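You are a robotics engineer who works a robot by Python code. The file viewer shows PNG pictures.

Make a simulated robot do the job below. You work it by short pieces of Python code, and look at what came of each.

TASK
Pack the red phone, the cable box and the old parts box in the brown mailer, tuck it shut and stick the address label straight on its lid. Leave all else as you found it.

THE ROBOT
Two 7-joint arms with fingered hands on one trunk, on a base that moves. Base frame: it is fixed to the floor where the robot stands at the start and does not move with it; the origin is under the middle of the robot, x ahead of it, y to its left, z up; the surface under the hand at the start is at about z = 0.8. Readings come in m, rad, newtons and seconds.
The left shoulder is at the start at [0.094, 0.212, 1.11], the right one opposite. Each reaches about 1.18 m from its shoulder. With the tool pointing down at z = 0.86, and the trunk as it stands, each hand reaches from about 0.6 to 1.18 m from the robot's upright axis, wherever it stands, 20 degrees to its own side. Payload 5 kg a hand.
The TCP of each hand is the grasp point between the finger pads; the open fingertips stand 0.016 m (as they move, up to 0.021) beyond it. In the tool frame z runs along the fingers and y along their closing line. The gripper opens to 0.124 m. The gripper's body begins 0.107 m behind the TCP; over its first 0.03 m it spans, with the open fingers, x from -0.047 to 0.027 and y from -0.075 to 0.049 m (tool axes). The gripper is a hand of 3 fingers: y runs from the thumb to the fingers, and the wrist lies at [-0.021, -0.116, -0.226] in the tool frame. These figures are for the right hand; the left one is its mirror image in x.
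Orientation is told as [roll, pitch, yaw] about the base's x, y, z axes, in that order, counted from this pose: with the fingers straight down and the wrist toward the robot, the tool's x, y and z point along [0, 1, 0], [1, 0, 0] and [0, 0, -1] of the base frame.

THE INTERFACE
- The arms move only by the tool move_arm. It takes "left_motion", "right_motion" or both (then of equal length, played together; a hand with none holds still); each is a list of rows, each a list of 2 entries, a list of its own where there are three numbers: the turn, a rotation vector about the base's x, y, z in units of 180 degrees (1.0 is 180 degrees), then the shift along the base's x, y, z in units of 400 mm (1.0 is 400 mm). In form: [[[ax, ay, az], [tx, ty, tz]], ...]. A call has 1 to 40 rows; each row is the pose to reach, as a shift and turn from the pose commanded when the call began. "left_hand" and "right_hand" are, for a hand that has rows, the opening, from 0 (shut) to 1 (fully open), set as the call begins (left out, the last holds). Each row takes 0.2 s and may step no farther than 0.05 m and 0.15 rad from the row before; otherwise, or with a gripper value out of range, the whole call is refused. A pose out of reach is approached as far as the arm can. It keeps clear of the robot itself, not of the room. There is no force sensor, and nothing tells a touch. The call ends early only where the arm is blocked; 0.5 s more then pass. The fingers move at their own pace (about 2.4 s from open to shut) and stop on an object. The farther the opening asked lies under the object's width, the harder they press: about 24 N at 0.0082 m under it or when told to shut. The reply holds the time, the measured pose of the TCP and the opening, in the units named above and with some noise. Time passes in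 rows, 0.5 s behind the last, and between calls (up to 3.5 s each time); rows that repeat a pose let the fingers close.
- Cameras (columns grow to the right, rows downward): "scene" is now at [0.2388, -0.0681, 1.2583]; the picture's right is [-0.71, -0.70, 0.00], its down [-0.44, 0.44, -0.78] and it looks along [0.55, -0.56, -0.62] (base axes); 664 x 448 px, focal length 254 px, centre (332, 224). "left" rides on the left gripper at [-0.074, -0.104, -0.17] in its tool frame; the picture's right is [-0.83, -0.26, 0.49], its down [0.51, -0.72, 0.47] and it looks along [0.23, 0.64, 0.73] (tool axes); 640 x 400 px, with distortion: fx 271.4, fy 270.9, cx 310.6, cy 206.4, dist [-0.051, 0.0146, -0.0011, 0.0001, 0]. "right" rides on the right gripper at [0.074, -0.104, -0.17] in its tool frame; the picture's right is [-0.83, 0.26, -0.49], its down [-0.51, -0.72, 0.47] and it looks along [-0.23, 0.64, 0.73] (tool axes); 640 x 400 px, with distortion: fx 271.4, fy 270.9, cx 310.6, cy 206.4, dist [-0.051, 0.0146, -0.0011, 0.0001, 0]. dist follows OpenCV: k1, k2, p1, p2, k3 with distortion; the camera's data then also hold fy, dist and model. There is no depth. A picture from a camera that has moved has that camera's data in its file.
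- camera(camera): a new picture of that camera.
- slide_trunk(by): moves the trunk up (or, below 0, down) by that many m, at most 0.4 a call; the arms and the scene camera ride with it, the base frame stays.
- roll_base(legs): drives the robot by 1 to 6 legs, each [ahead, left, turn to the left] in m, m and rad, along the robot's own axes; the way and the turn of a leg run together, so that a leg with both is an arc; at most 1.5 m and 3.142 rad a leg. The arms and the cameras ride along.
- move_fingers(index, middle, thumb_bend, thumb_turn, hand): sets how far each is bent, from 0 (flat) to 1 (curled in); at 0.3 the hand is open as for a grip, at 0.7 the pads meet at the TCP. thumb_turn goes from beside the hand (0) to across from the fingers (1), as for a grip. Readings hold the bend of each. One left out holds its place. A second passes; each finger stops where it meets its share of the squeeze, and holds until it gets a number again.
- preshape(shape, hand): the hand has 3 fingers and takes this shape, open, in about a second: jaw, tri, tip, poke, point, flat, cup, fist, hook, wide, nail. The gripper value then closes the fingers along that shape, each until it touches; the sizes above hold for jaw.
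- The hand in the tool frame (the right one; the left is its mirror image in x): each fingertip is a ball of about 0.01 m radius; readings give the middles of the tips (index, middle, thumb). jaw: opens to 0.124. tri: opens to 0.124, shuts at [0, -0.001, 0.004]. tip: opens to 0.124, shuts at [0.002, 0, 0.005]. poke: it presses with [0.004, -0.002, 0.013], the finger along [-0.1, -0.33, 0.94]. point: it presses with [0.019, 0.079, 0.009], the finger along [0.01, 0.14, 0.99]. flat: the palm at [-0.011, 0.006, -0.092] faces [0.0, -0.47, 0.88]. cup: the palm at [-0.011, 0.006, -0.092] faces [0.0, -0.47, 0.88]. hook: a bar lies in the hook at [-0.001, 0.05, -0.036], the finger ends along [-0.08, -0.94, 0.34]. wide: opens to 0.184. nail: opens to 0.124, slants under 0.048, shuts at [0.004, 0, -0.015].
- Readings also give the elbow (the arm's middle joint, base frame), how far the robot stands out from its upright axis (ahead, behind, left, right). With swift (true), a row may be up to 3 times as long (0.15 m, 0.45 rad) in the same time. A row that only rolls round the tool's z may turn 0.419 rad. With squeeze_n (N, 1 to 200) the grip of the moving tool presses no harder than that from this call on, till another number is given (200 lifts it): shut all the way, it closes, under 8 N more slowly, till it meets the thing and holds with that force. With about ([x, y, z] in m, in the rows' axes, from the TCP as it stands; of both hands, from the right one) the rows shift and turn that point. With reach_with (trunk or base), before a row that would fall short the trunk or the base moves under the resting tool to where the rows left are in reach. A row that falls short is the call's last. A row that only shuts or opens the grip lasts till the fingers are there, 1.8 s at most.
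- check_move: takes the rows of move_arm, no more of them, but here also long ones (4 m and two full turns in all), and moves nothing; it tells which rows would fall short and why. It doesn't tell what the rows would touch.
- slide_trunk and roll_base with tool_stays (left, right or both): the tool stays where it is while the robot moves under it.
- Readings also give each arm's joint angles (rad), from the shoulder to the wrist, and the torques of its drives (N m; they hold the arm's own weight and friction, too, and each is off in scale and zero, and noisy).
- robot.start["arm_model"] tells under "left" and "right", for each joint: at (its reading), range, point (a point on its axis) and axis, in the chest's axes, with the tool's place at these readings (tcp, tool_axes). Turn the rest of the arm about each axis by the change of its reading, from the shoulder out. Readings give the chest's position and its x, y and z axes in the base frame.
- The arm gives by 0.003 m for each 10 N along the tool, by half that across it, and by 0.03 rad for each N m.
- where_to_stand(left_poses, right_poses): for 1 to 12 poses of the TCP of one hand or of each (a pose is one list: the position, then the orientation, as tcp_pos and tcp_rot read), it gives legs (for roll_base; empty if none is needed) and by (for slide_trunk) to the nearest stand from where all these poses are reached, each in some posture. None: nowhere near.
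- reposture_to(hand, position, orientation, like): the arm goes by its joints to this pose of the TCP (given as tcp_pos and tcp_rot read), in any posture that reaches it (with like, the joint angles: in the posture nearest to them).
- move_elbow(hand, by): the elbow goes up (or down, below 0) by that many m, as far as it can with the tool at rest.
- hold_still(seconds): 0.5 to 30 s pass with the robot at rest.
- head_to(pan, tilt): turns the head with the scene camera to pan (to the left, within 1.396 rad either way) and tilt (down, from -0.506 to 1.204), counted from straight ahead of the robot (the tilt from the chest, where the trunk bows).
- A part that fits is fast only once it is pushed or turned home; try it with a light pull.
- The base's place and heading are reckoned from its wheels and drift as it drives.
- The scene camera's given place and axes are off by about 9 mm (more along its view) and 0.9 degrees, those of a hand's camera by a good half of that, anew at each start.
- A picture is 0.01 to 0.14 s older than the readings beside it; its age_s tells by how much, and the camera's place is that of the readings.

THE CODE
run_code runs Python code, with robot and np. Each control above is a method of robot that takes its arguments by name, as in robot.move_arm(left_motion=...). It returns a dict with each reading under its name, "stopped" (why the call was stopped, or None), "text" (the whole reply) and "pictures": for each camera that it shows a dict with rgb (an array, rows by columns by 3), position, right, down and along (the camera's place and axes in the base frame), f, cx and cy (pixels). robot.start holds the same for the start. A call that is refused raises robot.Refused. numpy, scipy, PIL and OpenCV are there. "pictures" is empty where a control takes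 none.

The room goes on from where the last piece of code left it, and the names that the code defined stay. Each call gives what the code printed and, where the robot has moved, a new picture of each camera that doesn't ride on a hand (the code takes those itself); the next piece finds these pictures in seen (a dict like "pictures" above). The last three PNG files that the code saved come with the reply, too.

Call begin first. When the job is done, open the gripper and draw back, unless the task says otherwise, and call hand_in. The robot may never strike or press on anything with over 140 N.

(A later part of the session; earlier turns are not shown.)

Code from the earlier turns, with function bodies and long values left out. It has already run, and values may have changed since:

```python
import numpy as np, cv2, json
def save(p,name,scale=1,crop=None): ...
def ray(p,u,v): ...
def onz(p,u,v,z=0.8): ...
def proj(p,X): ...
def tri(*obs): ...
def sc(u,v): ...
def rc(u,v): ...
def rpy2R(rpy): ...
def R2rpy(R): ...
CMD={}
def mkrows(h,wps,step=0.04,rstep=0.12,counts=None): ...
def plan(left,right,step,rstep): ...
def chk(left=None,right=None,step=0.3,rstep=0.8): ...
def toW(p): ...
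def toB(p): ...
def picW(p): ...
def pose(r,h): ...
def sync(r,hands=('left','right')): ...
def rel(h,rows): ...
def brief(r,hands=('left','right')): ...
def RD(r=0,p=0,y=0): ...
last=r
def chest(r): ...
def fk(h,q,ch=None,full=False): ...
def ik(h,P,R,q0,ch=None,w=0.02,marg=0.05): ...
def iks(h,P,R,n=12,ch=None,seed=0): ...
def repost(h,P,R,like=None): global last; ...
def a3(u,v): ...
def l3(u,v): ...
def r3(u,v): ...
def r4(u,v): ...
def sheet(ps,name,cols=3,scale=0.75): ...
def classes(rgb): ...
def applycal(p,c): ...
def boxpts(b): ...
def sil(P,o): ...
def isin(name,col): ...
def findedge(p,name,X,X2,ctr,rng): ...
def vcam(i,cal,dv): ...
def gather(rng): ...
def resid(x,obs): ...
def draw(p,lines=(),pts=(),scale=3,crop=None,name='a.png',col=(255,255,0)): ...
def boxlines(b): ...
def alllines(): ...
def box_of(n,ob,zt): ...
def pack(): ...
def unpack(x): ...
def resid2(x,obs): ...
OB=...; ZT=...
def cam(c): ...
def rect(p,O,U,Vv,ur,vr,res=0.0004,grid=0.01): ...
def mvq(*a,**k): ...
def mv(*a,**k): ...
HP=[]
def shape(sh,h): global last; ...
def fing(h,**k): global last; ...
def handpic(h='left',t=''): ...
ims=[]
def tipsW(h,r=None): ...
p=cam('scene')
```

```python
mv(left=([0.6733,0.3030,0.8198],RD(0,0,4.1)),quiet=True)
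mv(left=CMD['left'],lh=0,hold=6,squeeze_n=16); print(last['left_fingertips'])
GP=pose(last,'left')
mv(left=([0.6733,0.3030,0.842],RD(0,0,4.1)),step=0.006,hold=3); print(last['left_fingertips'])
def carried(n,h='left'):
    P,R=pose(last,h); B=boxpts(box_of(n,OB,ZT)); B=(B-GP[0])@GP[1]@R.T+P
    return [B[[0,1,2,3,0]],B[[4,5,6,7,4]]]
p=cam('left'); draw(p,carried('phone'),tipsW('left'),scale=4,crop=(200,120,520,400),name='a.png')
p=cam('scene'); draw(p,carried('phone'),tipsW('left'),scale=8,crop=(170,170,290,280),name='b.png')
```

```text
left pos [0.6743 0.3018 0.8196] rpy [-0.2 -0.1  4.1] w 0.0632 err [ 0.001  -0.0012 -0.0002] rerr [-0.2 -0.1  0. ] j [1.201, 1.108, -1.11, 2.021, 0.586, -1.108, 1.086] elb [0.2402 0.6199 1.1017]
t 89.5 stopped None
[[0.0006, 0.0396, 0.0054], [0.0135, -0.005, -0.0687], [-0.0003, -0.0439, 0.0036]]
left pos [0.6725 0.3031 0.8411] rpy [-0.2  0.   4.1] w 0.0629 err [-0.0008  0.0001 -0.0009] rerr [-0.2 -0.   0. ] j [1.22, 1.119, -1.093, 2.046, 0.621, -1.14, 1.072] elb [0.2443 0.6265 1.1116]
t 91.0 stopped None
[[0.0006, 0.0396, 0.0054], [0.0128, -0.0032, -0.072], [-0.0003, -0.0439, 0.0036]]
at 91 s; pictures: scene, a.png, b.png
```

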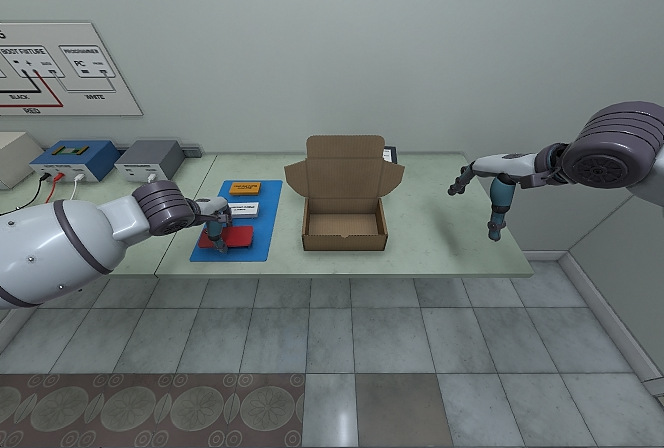

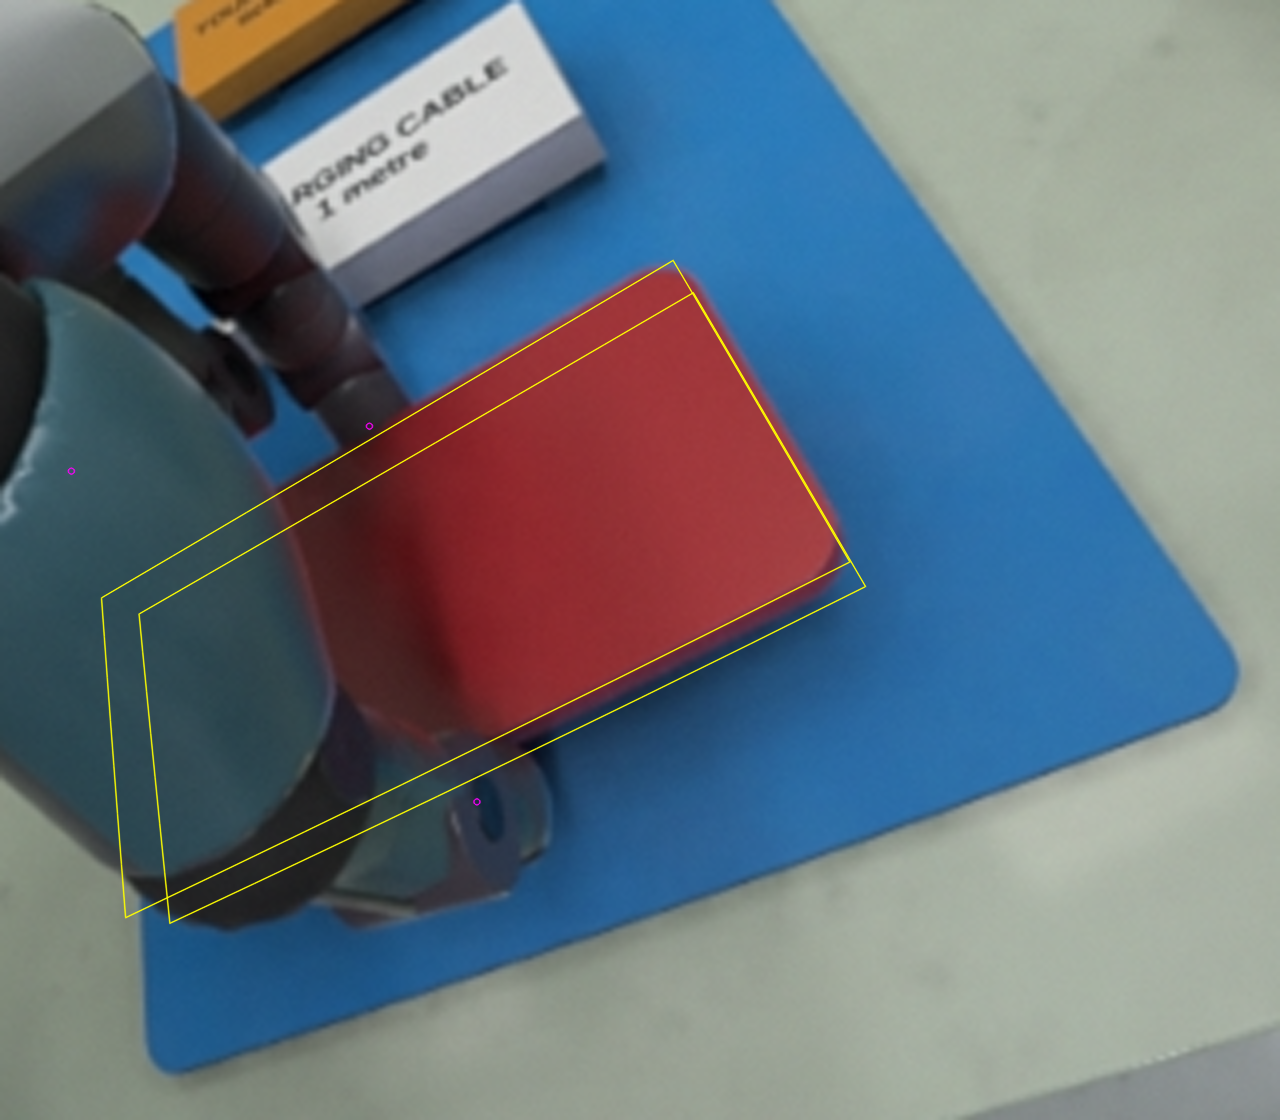

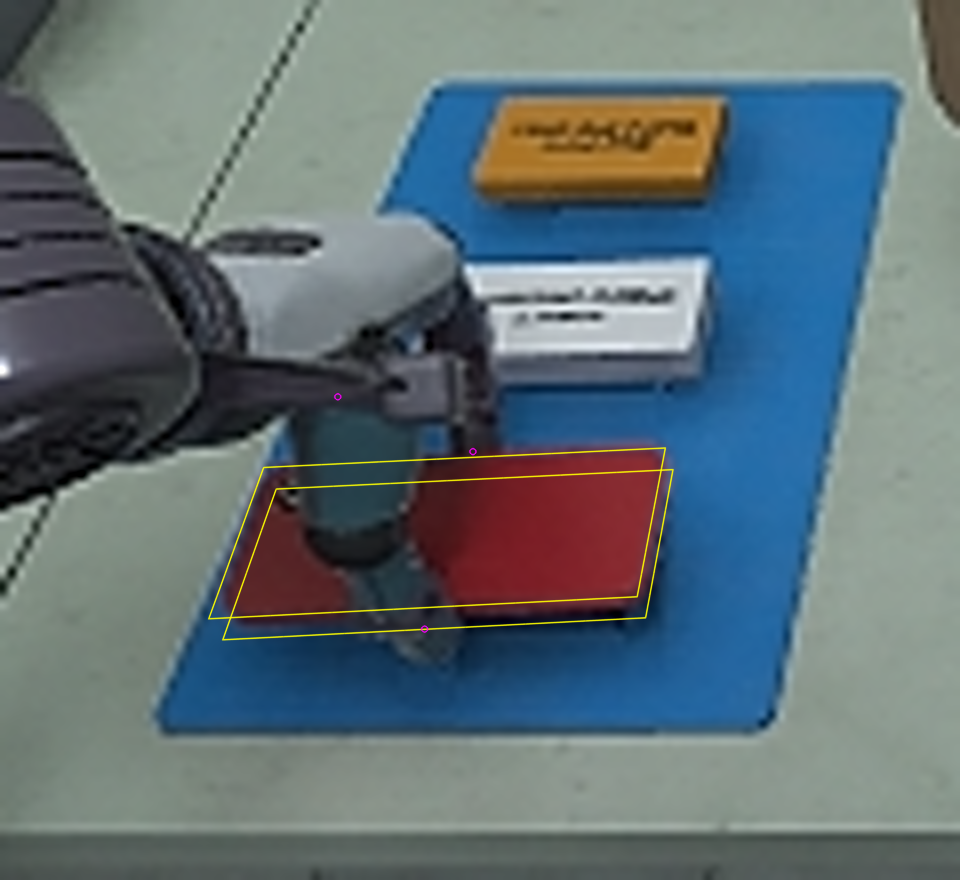

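```python
mv(left=[([0.6733,0.3030,0.92],RD(0,0,4.1)),([0.70,-0.036,0.92],RD(0,0,0.5)),([0.7255,-0.036,0.91],RD(0,0,0.5))],step=0.02,hold=2)
ML=boxlines(box_of('mailer',OB,ZT))
p=cam('left'); draw(p,carried('phone')+ML,tipsW('left'),scale=2,name='a.png')
mv(right=([0.76,-0.33,1.02],RD(0,10,50)),hold=1)
p=cam('right'); draw(p,carried('phone')+ML,tipsW('left'),scale=3,crop=(0,0,400,300),name='b.png')
```

```text
left pos [ 0.7263 -0.0372  0.9087] rpy [-0.3  0.1  0.3] w 0.0628 err [ 0.0008 -0.0012 -0.0013] rerr [-0.3  0.1 -0.2] j [1.456, 0.45, -1.206, 1.869, 0.517, -1.581, 1.201] elb [0.4521 0.3913 1.0506]
t 96.4 stopped None
right pos [ 0.7608 -0.3317  1.0197] rpy [-0.  10.1 49.9] w 0.1242 err [ 0.0008 -0.0017 -0.0003] rerr [-0.1  0.1 -0.1] j [1.635, 1.002, -1.061, 1.616, 1.529, -1.325, -0.325] elb [ 0.3423 -0.6015  1.1806]
t 98.4 stopped None
at 98 s; pictures: scene, a.png, b.png
```

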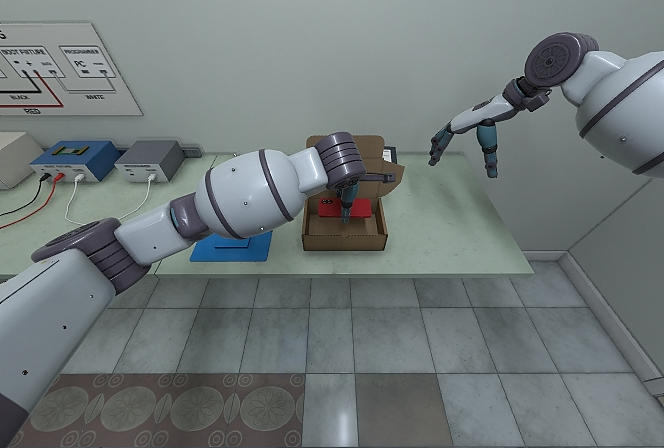

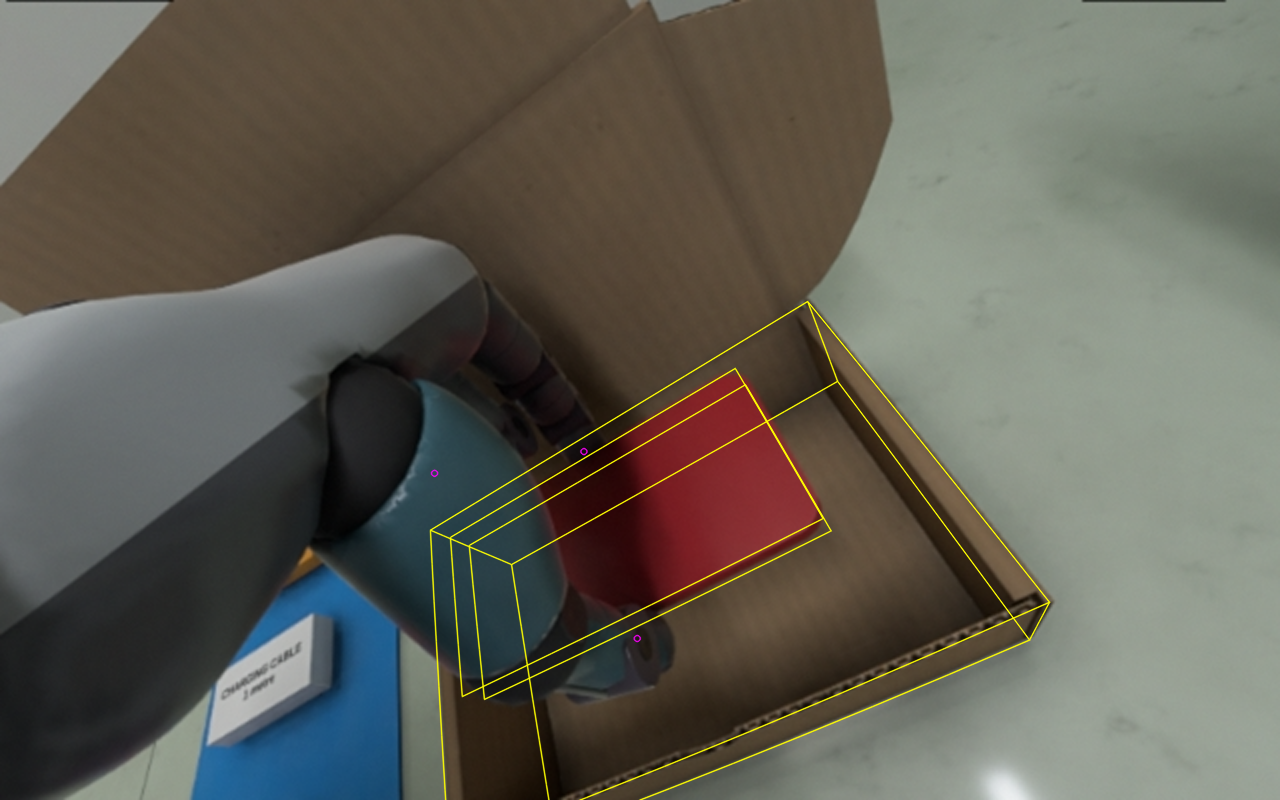

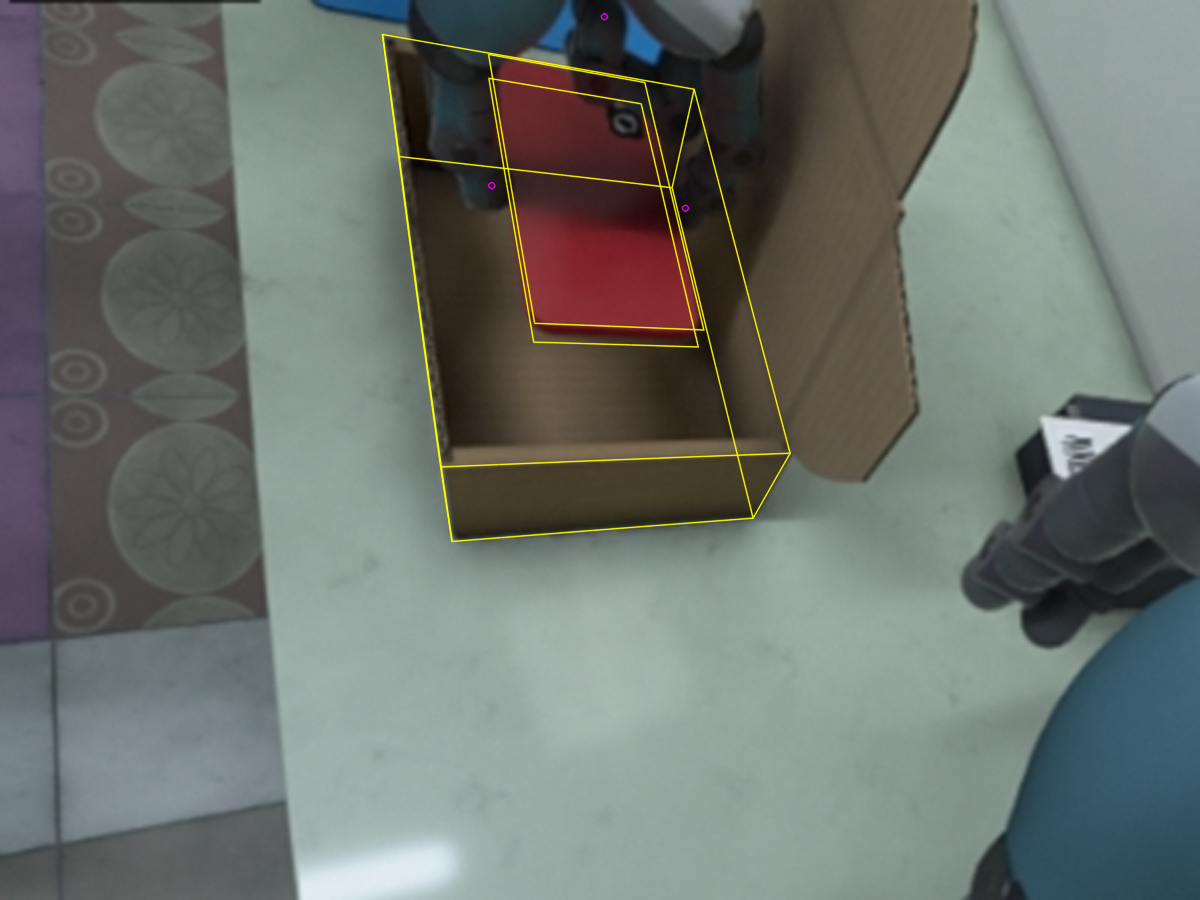

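```python
mv(left=[([0.7255,-0.0355,0.84],RD(0,0,0.5))],step=0.015,quiet=True)
mv(left=[([0.7255,-0.0355,0.8185],RD(0,0,0.5))],step=0.005,hold=1); print(last['left_fingertips'])
p=cam('left'); draw(p,ML,tipsW('left'),scale=2,name='a.png')
p=cam('right'); draw(p,ML,tipsW('left'),scale=4,crop=(80,0,340,200),name='b.png')
```

```text
left pos [ 0.7264 -0.0355  0.8189] rpy [-0.2 -0.1  0.3] w 0.0624 err [ 0.0009 -0.      0.0004] rerr [-0.2 -0.1 -0.2] j [1.365, 0.452, -1.267, 1.794, 0.412, -1.454, 1.225] elb [0.4273 0.3914 1.0133]
t 101.5 stopped None
[[0.0006, 0.0396, 0.0054], [0.0128, -0.0032, -0.072], [-0.0003, -0.0439, 0.0036]]
at 101 s; pictures: scene, a.png, b.png
```

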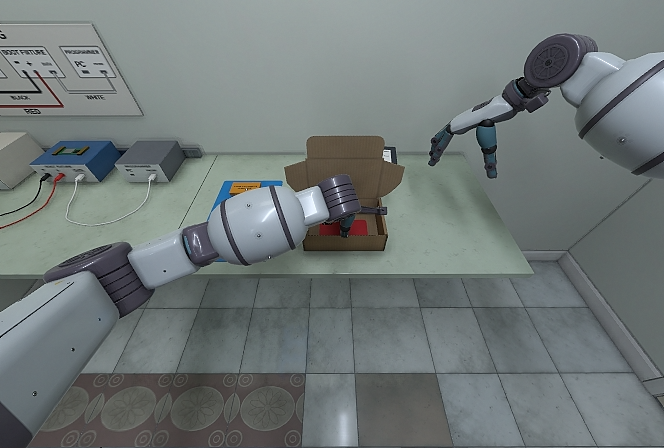

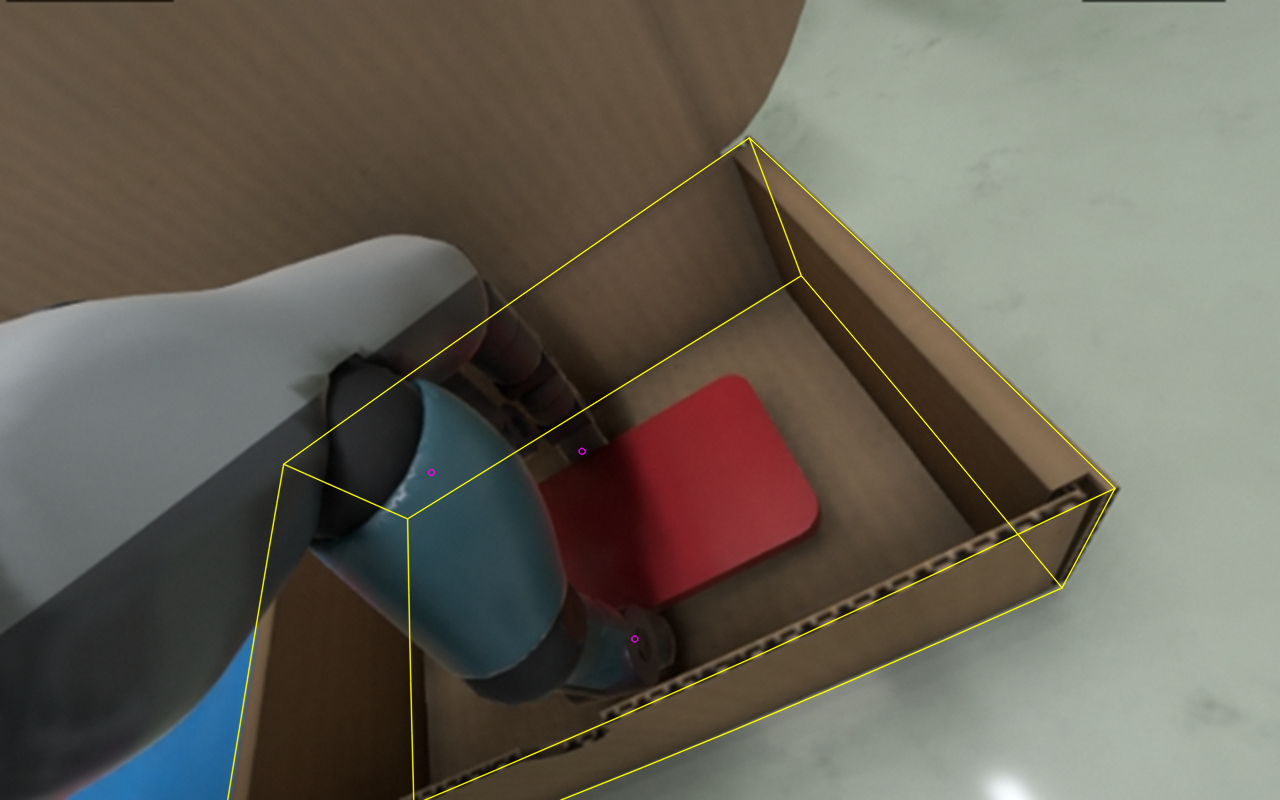

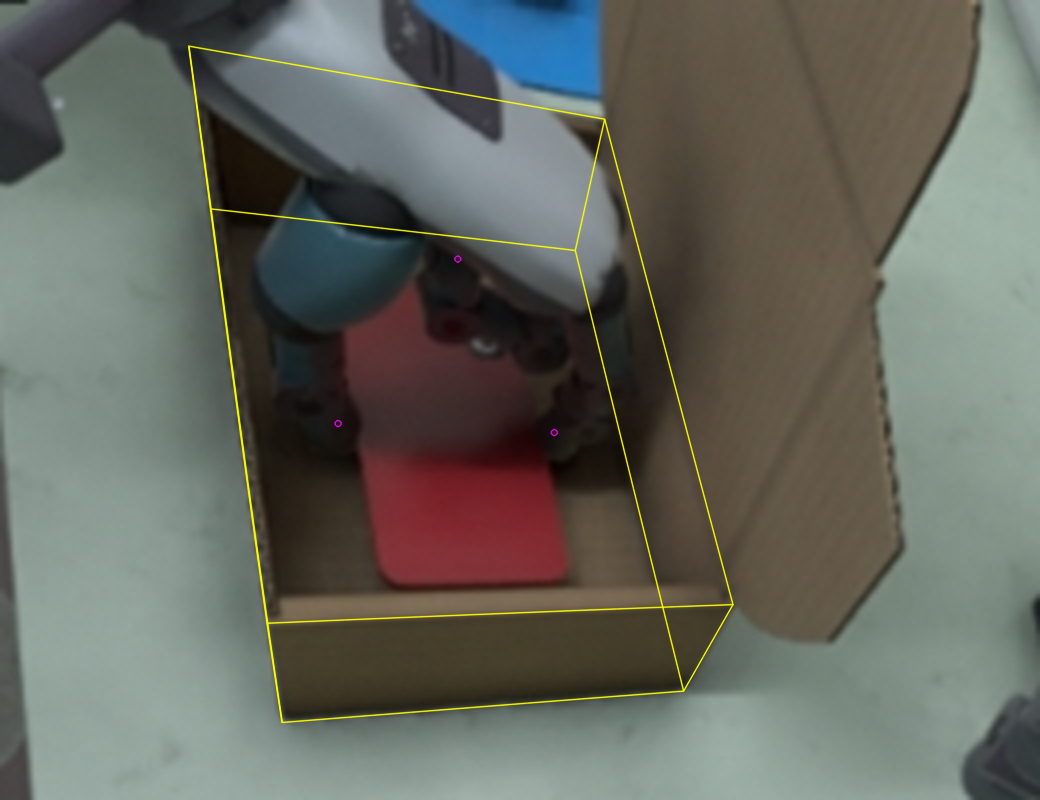

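```python
mv(left=[([0.7255,-0.0355,0.8175],RD(0,0,0.5))],quiet=True)
mv(left=CMD['left'],lh=0.6,hold=4); print(last['left_fingertips'])
mv(left=[([0.7255,-0.0355,0.84],RD(0,0,0.5))],step=0.008,quiet=True)
p=cam('left'); draw(p,ML,tipsW('left'),scale=2,name='a.png')
mv(left=[([0.7255,-0.0355,0.91],RD(0,0,0.5)),([0.69,-0.0,0.93],RD(0,0,0.5))],step=0.02)
p=cam('right'); draw(p,ML,tipsW('left'),scale=4,crop=(80,0,340,200),name='b.png')
```

```text
left pos [ 0.7262 -0.0356  0.8189] rpy [-0.3 -0.1  0.3] w 0.0659 err [ 0.0007 -0.0001  0.0014] rerr [-0.3 -0.1 -0.2] j [1.365, 0.452, -1.265, 1.794, 0.412, -1.454, 1.225] elb [0.4291 0.391  1.0121]
t 104.0 stopped None
[[0.0001, 0.0408, 0.0048], [0.0134, -0.0045, -0.0622], [-0.0003, -0.0439, 0.0036]]
left pos [ 0.69   -0.0003  0.9292] rpy [-0.3 -0.1  0.3] w 0.0747 err [-0.     -0.0003 -0.0008] rerr [-0.3 -0.1 -0.2] j [1.44, 0.539, -1.176, 2.007, 0.543, -1.63, 1.216] elb [0.4336 0.4282 1.0522]
t 107.0 stopped None
at 107 s; pictures: scene, a.png, b.png
```

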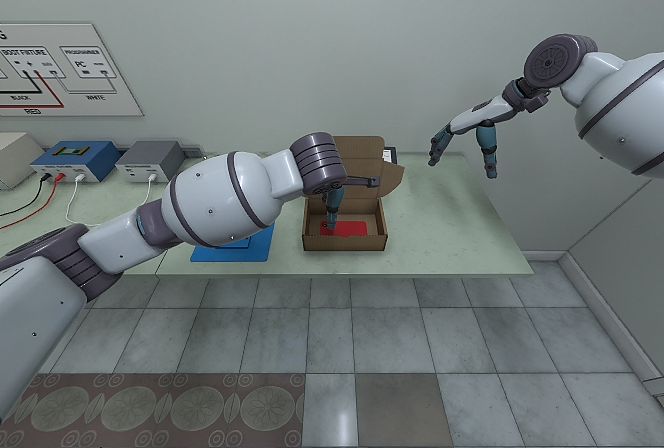

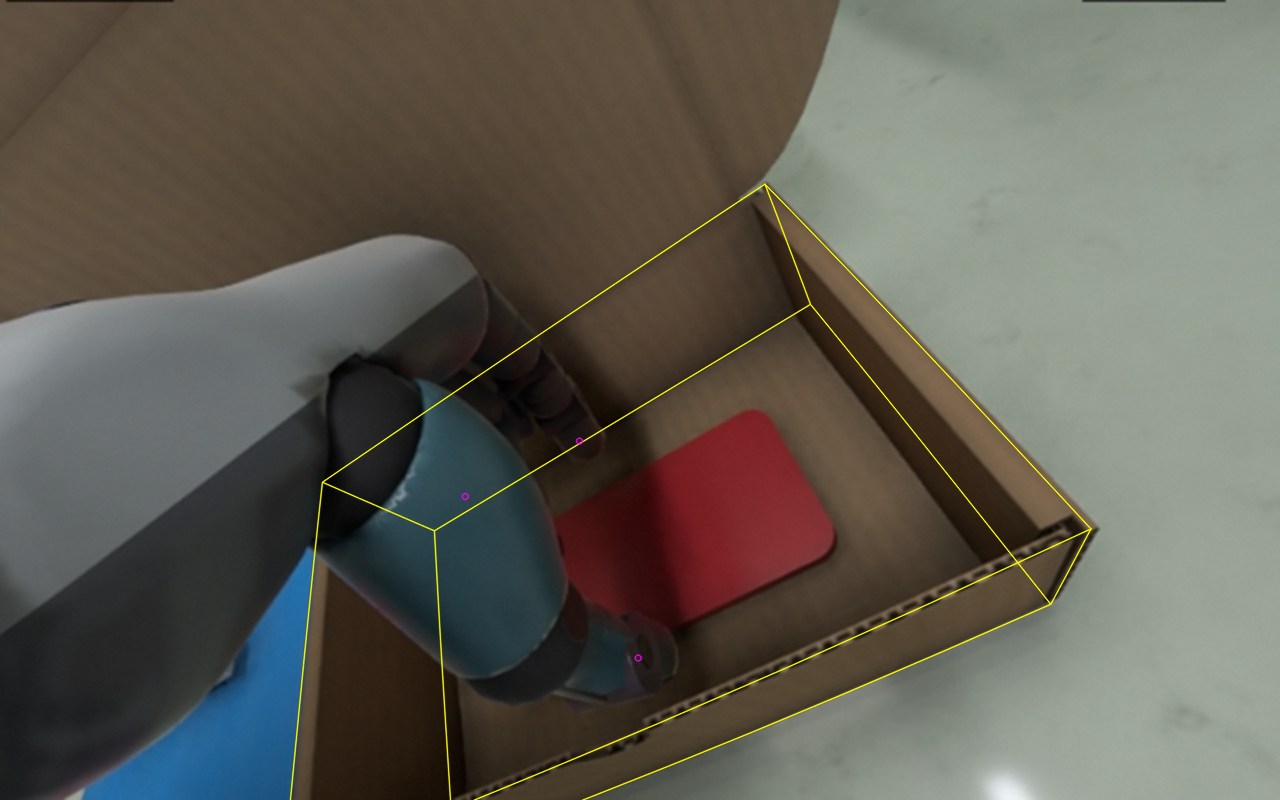

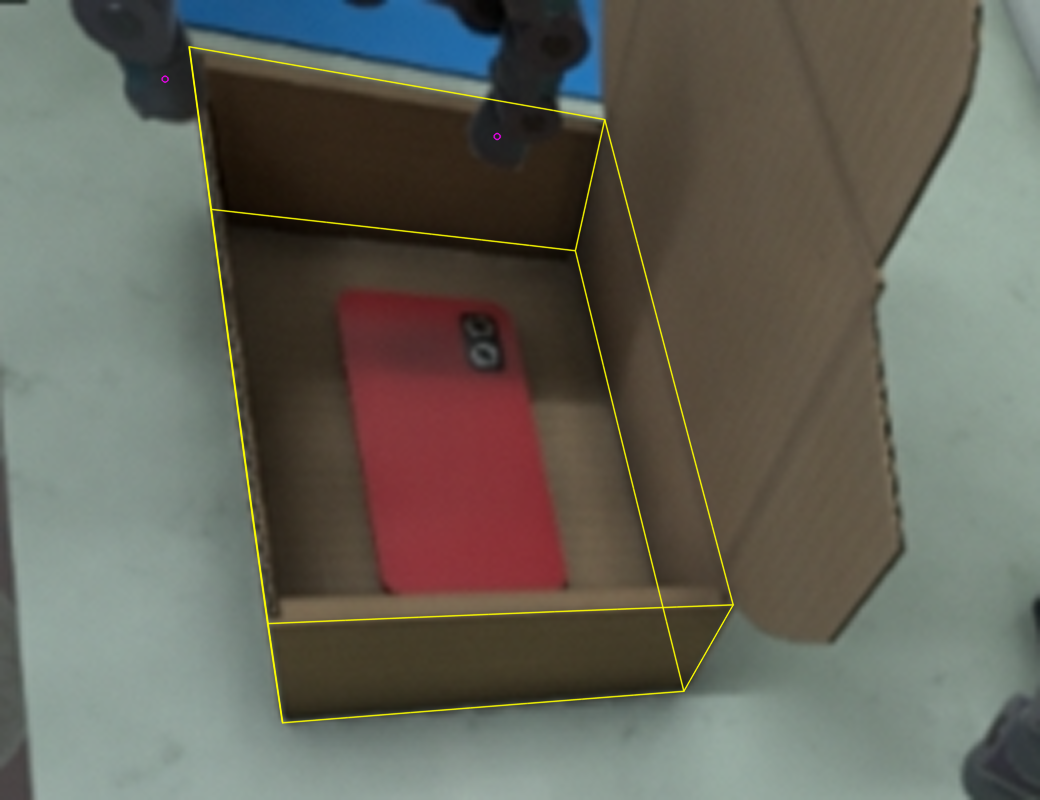

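```python
mv(left=[([0.69,0.24,0.93],RD(0,0,3)),([0.7955,0.296,0.90],RD(0,0,3))],lh=0.63,quiet=True)
mv(left=([0.7955,0.296,0.827],RD(0,0,3)),step=0.015,hold=1)
p=cam('left'); draw(p,boxlines(box_of('cable',OB,ZT)),tipsW('left'),scale=4,crop=(200,120,520,400),name='a.png')
```

```text
left pos [0.7949 0.2965 0.8242] rpy [0.1 0.1 2.9] w 0.0788 err [-0.0006  0.0005 -0.0028] rerr [ 0.1  0.1 -0.1] j [1.318, 0.911, -1.089, 1.705, 0.682, -1.087, 0.876] elb [0.3162 0.5675 1.0803]
t 110.9 stopped None
at 111 s; pictures: scene, a.png
```

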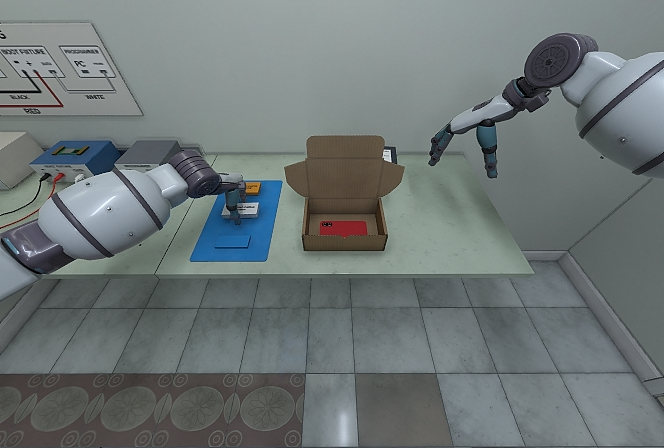

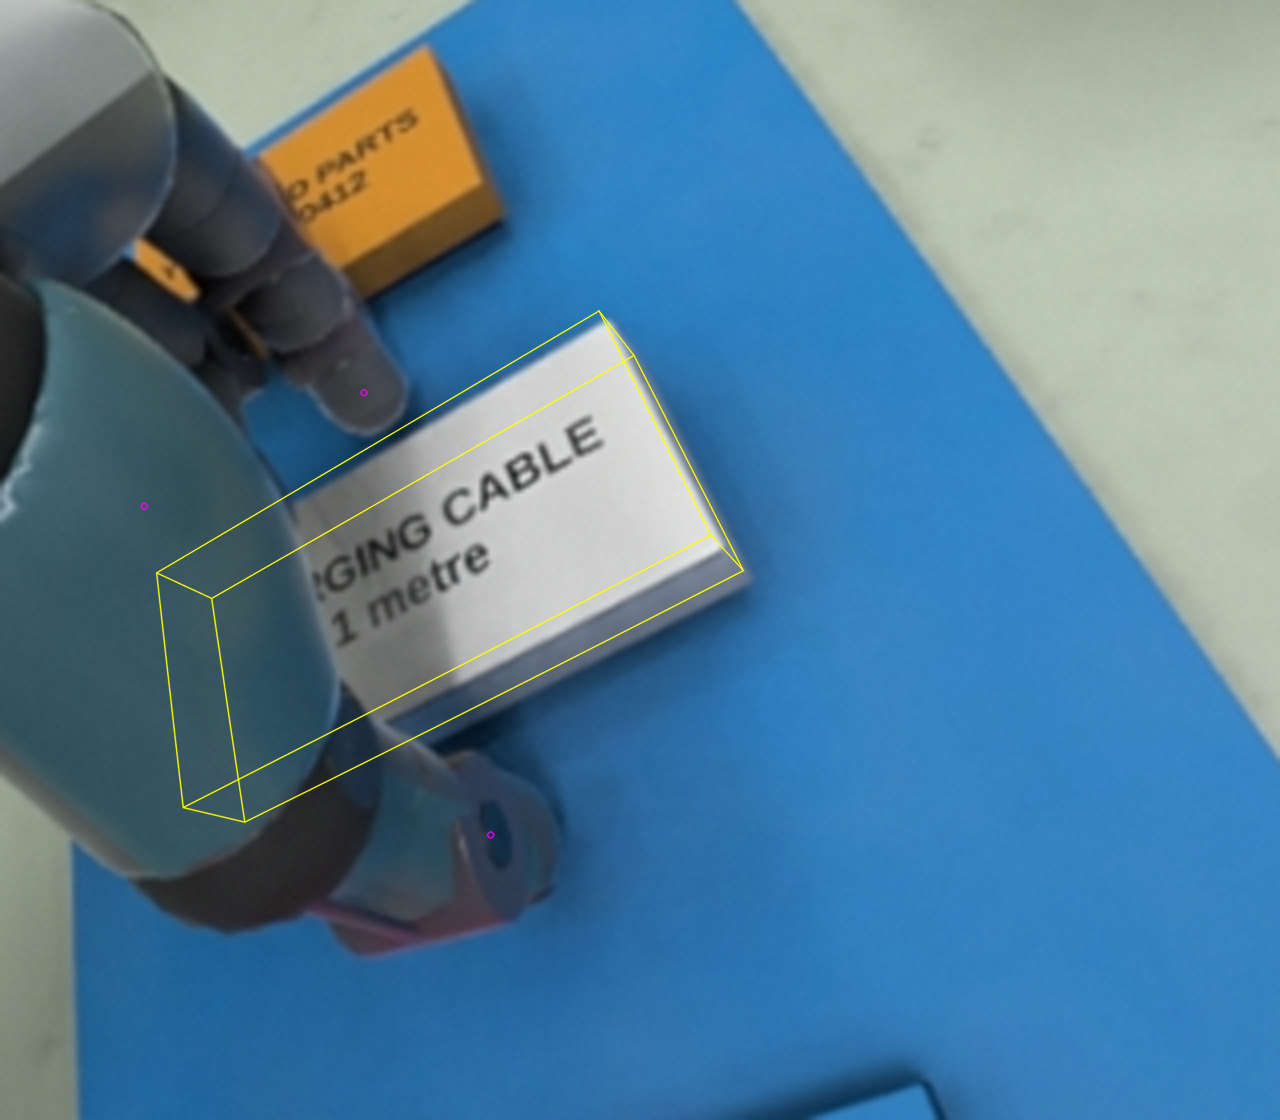

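```python
mv(left=CMD['left'],lh=0,hold=6,squeeze_n=10); print(last['left_fingertips'])
GP=CMD['left']
mv(left=([0.7955,0.296,0.85],RD(0,0,3)),step=0.008,quiet=True)
p=cam('left'); draw(p,carried('cable'),tipsW('left'),scale=3,crop=(200,120,520,400),name='a.png')
if last['left_gripper_width']>0.035:
    mv(left=[([0.79,0.296,0.925],RD(0,0,3)),([0.70,0.25,0.925],RD(0,0,3)),([0.70,-0.05,0.925],RD(0,0,0.5)),([0.728,-0.052,0.91],RD(0,0,0.5))],step=0.025,quiet=True)
    mv(left=([0.728,-0.052,0.845],RD(0,0,0.5)),step=0.015,hold=1)
    p=cam('left'); draw(p,carried('cable'),tipsW('left'),scale=2,name='b.png')
    p=cam('right'); draw(p,ML,tipsW('left'),scale=4,crop=(80,0,340,200),name='c.png')
```

```text
left pos [0.7948 0.2965 0.8247] rpy [0.1 0.  2.9] w 0.0454 err [-0.0007  0.0005 -0.0023] rerr [ 0.1  0.  -0.1] j [1.318, 0.911, -1.089, 1.707, 0.682, -1.087, 0.876] elb [0.3162 0.5675 1.0803]
t 113.9 stopped None
[[-0.0011, 0.03, 0.0056], [0.0134, -0.0023, -0.0707], [-0.0005, -0.037, 0.0028]]
left pos [ 0.7275 -0.0522  0.8445] rpy [-0.1  0.1  0.7] w 0.0451 err [-0.0005 -0.0002 -0.0005] rerr [-0.1  0.1  0.2] j [1.398, 0.419, -1.26, 1.794, 0.435, -1.503, 1.229] elb [0.4413 0.373  1.0216]
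t 121.4 stopped None
at 121 s; pictures: scene, a.png, b.png, c.png
```

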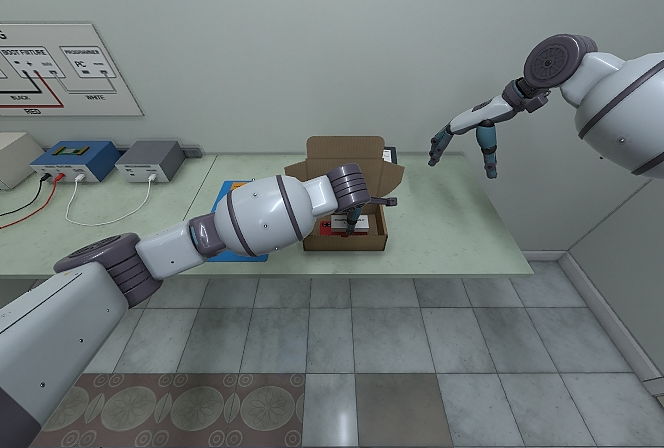

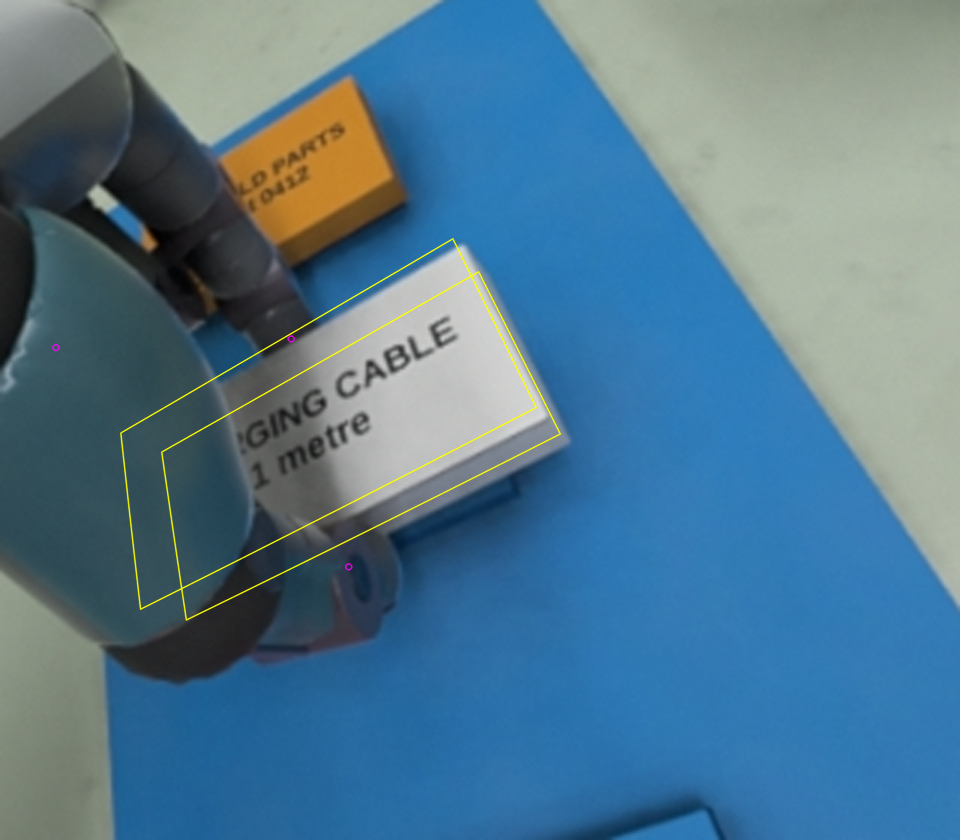

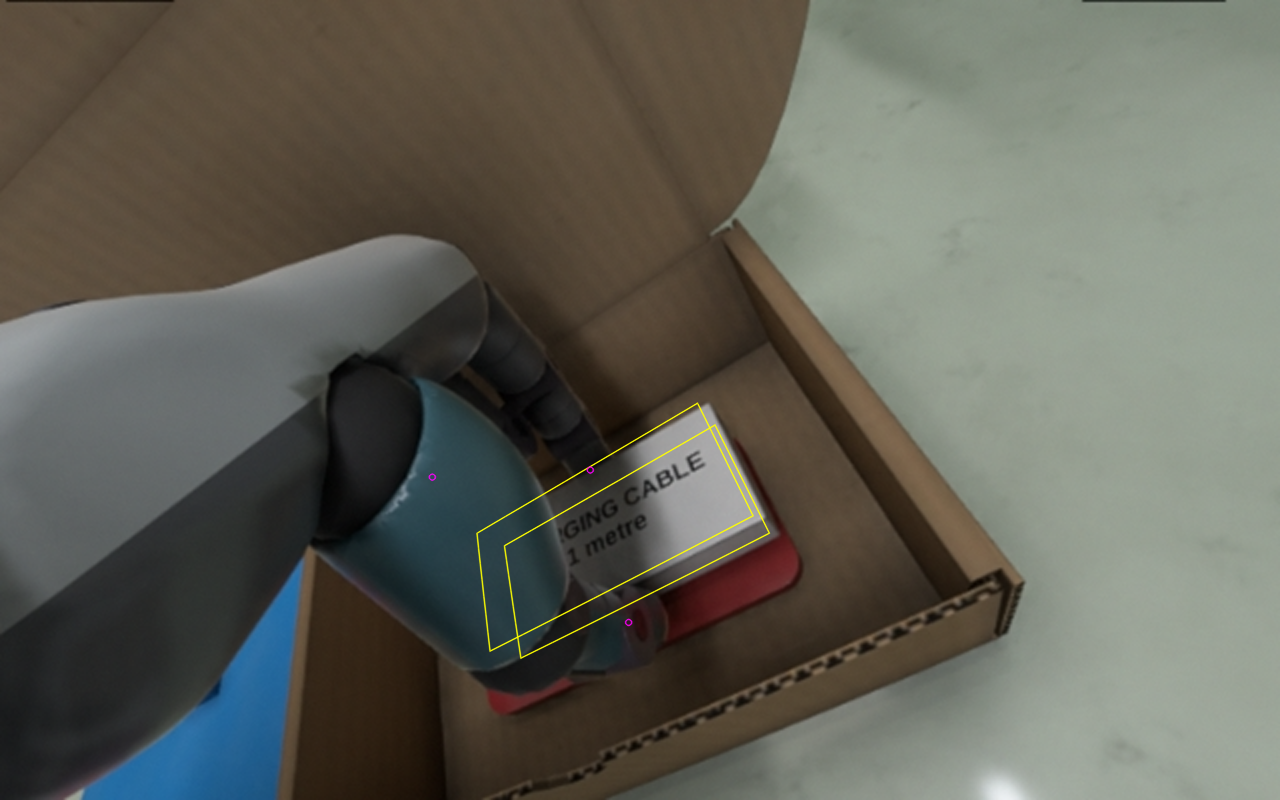

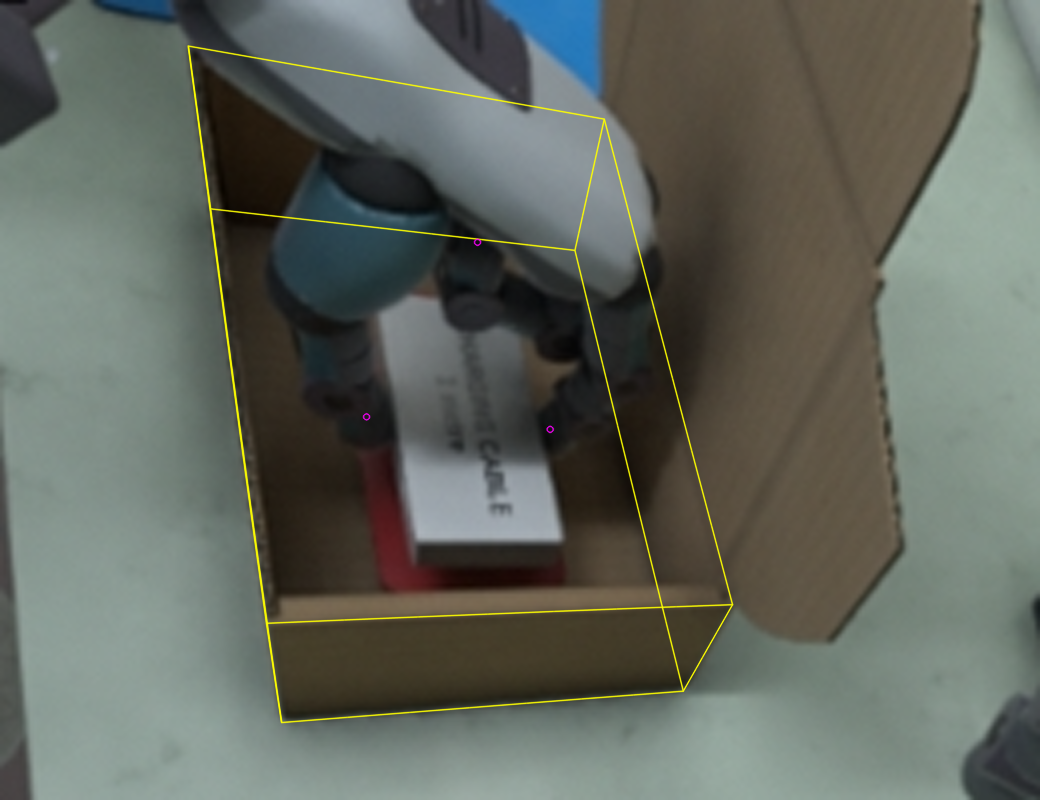

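```python
mv(left=([0.728,-0.052,0.8288],RD(0,0,0.5)),step=0.004,hold=1)
mv(left=CMD['left'],lh=0.52,hold=8)
mv(left=([0.728,-0.052,0.86],RD(0,0,0.5)),step=0.01,quiet=True)
mv(left=[([0.727,-0.052,0.91],RD(0,0,0.5)),([0.69,0.0,0.93],RD(0,0,0.5)),([0.69,0.25,0.93],RD(0,0,1.2)),([0.9075,0.308,0.90],RD(0,0,1.2))],quiet=True)
p=cam('right'); draw(p,ML,[],scale=4,crop=(80,0,340,200),name='b.png')
mv(left=([0.9075,0.308,0.8225],RD(0,0,1.2)),step=0.012,hold=2,lh=0.66)
p=cam('left'); draw(p,boxlines(box_of('parts',OB,ZT)),tipsW('left'),scale=4,crop=(200,120,520,400),name='a.png')
```

```text
left pos [ 0.7283 -0.0535  0.8277] rpy [-0.1  0.1  0.7] w 0.0449 err [ 0.0003 -0.0015 -0.0011] rerr [-0.1  0.1  0.2] j [1.379, 0.415, -1.267, 1.778, 0.414, -1.482, 1.23] elb [0.4369 0.3751 1.0124]
t 122.8 stopped None
left pos [ 0.7281 -0.0536  0.8285] rpy [-0.1  0.1  0.6] w 0.0651 err [ 0.0001 -0.0016 -0.0003] rerr [-0.1  0.1  0.1] j [1.379, 0.417, -1.267, 1.778, 0.414, -1.482, 1.23] elb [0.4369 0.3751 1.0124]
t 125.7 stopped None
left pos [0.9074 0.3075 0.8218] rpy [0.1 0.1 1.1] w 0.086 err [-0.0001 -0.0005 -0.0007] rerr [ 0.1  0.1 -0.1] j [1.428, 0.733, -1.093, 1.326, 0.789, -0.986, 0.63] elb [0.3859 0.506  1.077 ]
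t 132.7 stopped None
at 133 s; pictures: scene, b.png, a.png
```

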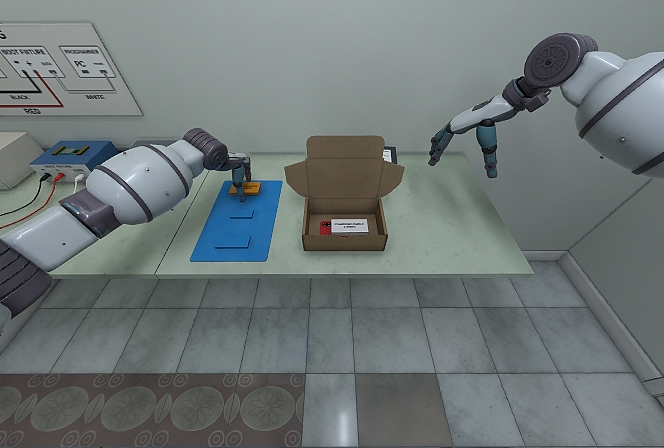

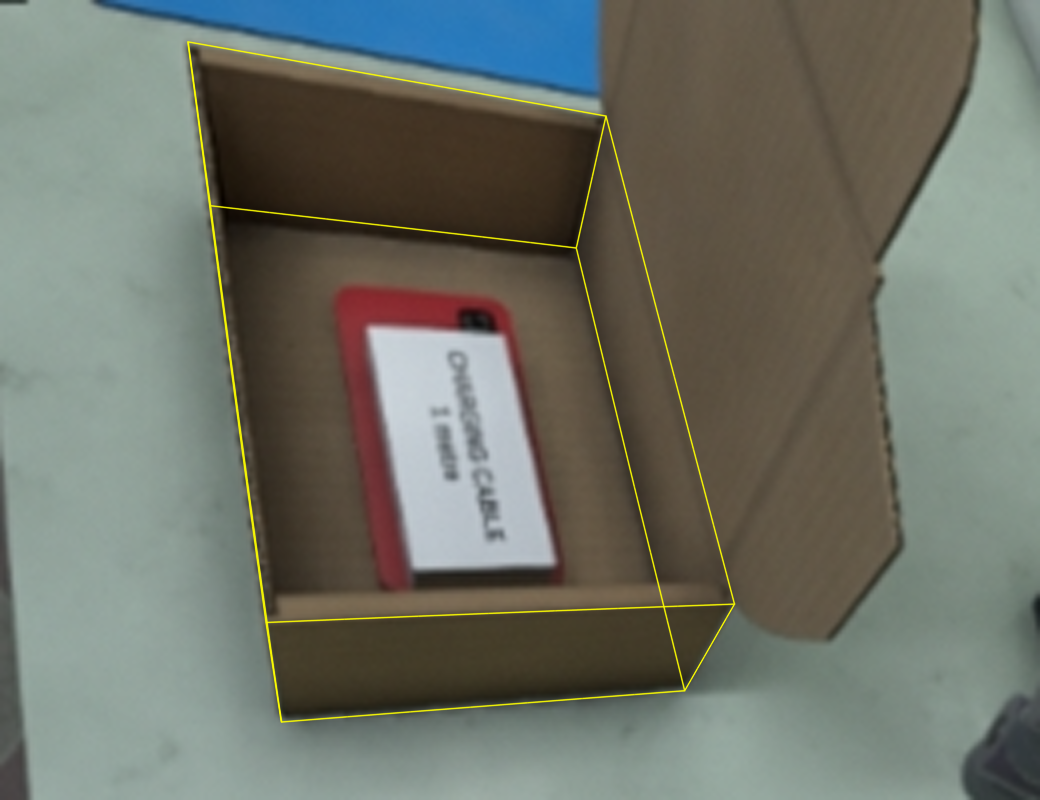

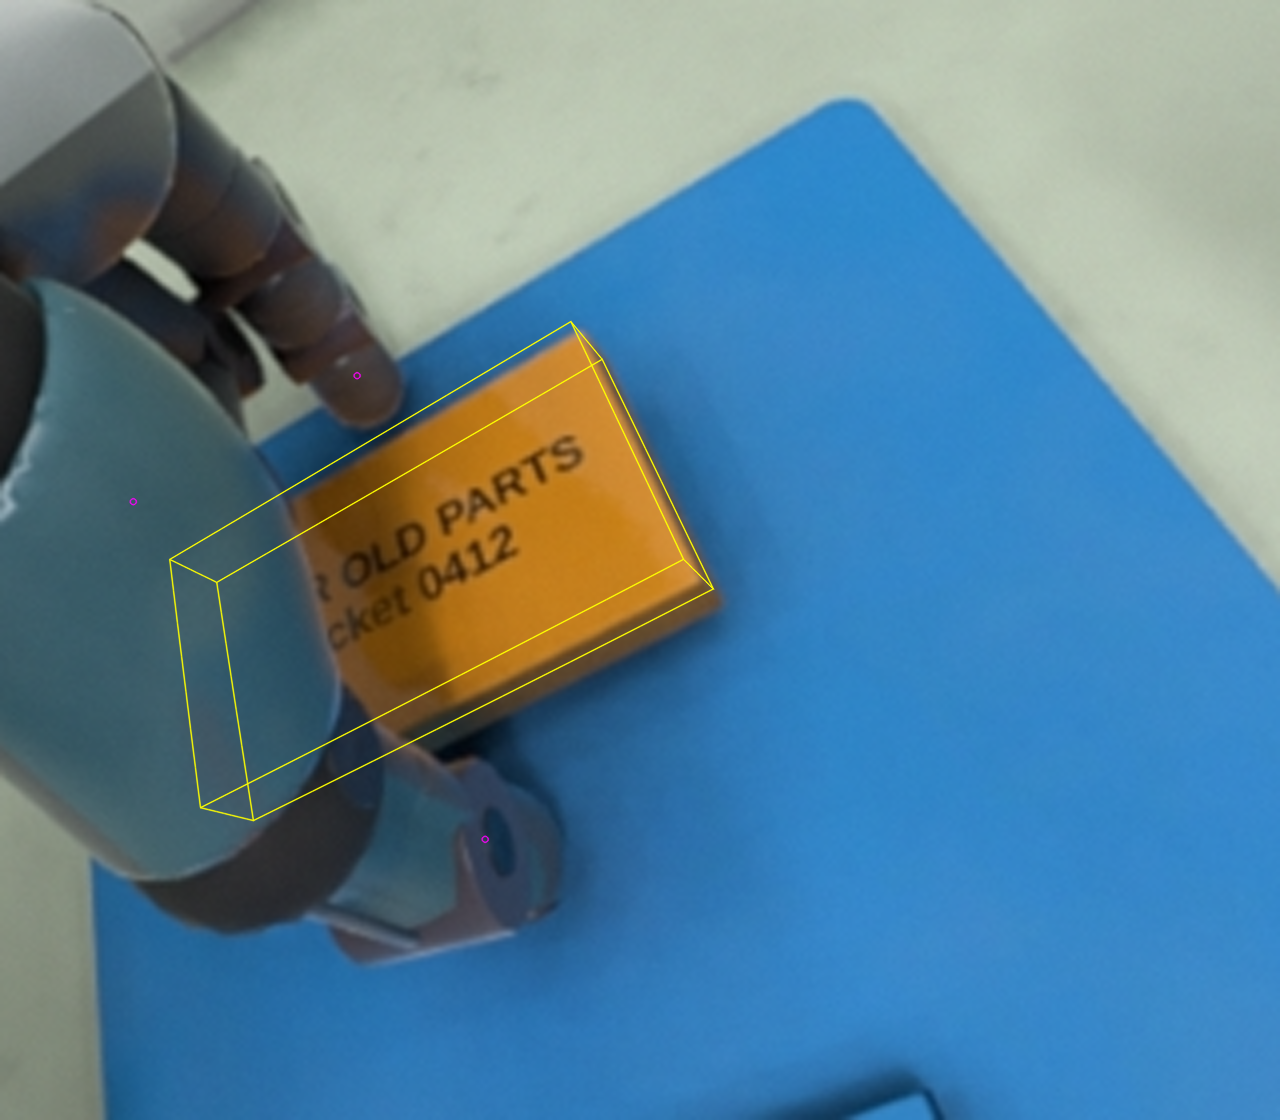

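```python
mv(left=([0.9068,0.308,0.821],RD(0,0,1.2)),quiet=True)
mv(left=CMD['left'],lh=0,hold=6,squeeze_n=10); print(last['left_fingertips'])
GP=CMD['left']
mv(left=([0.9068,0.308,0.85],RD(0,0,1.2)),step=0.008,quiet=True)
p=cam('left'); draw(p,carried('parts'),tipsW('left'),scale=3,crop=(200,120,520,400),name='a.png')
if last['left_gripper_width']>0.04:
    mv(left=[([0.88,0.308,0.925],RD(0,0,1.2)),([0.70,0.25,0.925],RD(0,0,1)),([0.70,-0.05,0.925],RD(0,0,0.5)),([0.729,-0.052,0.91],RD(0,0,0.5))],step=0.025,quiet=True)
    mv(left=([0.729,-0.052,0.856],RD(0,0,0.5)),step=0.015,hold=1)
    p=cam('left'); draw(p,carried('parts'),tipsW('left'),scale=2,name='b.png')
    p=cam('right'); draw(p,ML,tipsW('left'),scale=4,crop=(80,0,340,200),name='c.png')
```

```text
left pos [0.906  0.3072 0.821 ] rpy [0.1 0.1 1.1] w 0.0497 err [-0.0008 -0.0008  0.    ] rerr [ 0.1  0.1 -0.1] j [1.426, 0.735, -1.093, 1.33, 0.787, -0.984, 0.632] elb [0.388  0.5086 1.0749]
t 136.6 stopped None
[[-0.0006, 0.0321, 0.0052], [0.0126, -0.004, -0.0709], [-0.0003, -0.0389, 0.0029]]
left pos [ 0.7287 -0.0524  0.8556] rpy [ 0.  -0.1  0.5] w 0.0483 err [-0.0003 -0.0004 -0.0004] rerr [ 0.  -0.1  0. ] j [1.407, 0.419, -1.248, 1.803, 0.445, -1.517, 1.222] elb [0.4446 0.3755 1.0266]
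t 145.0 stopped None
at 145 s; pictures: scene, a.png, b.png, c.png
```

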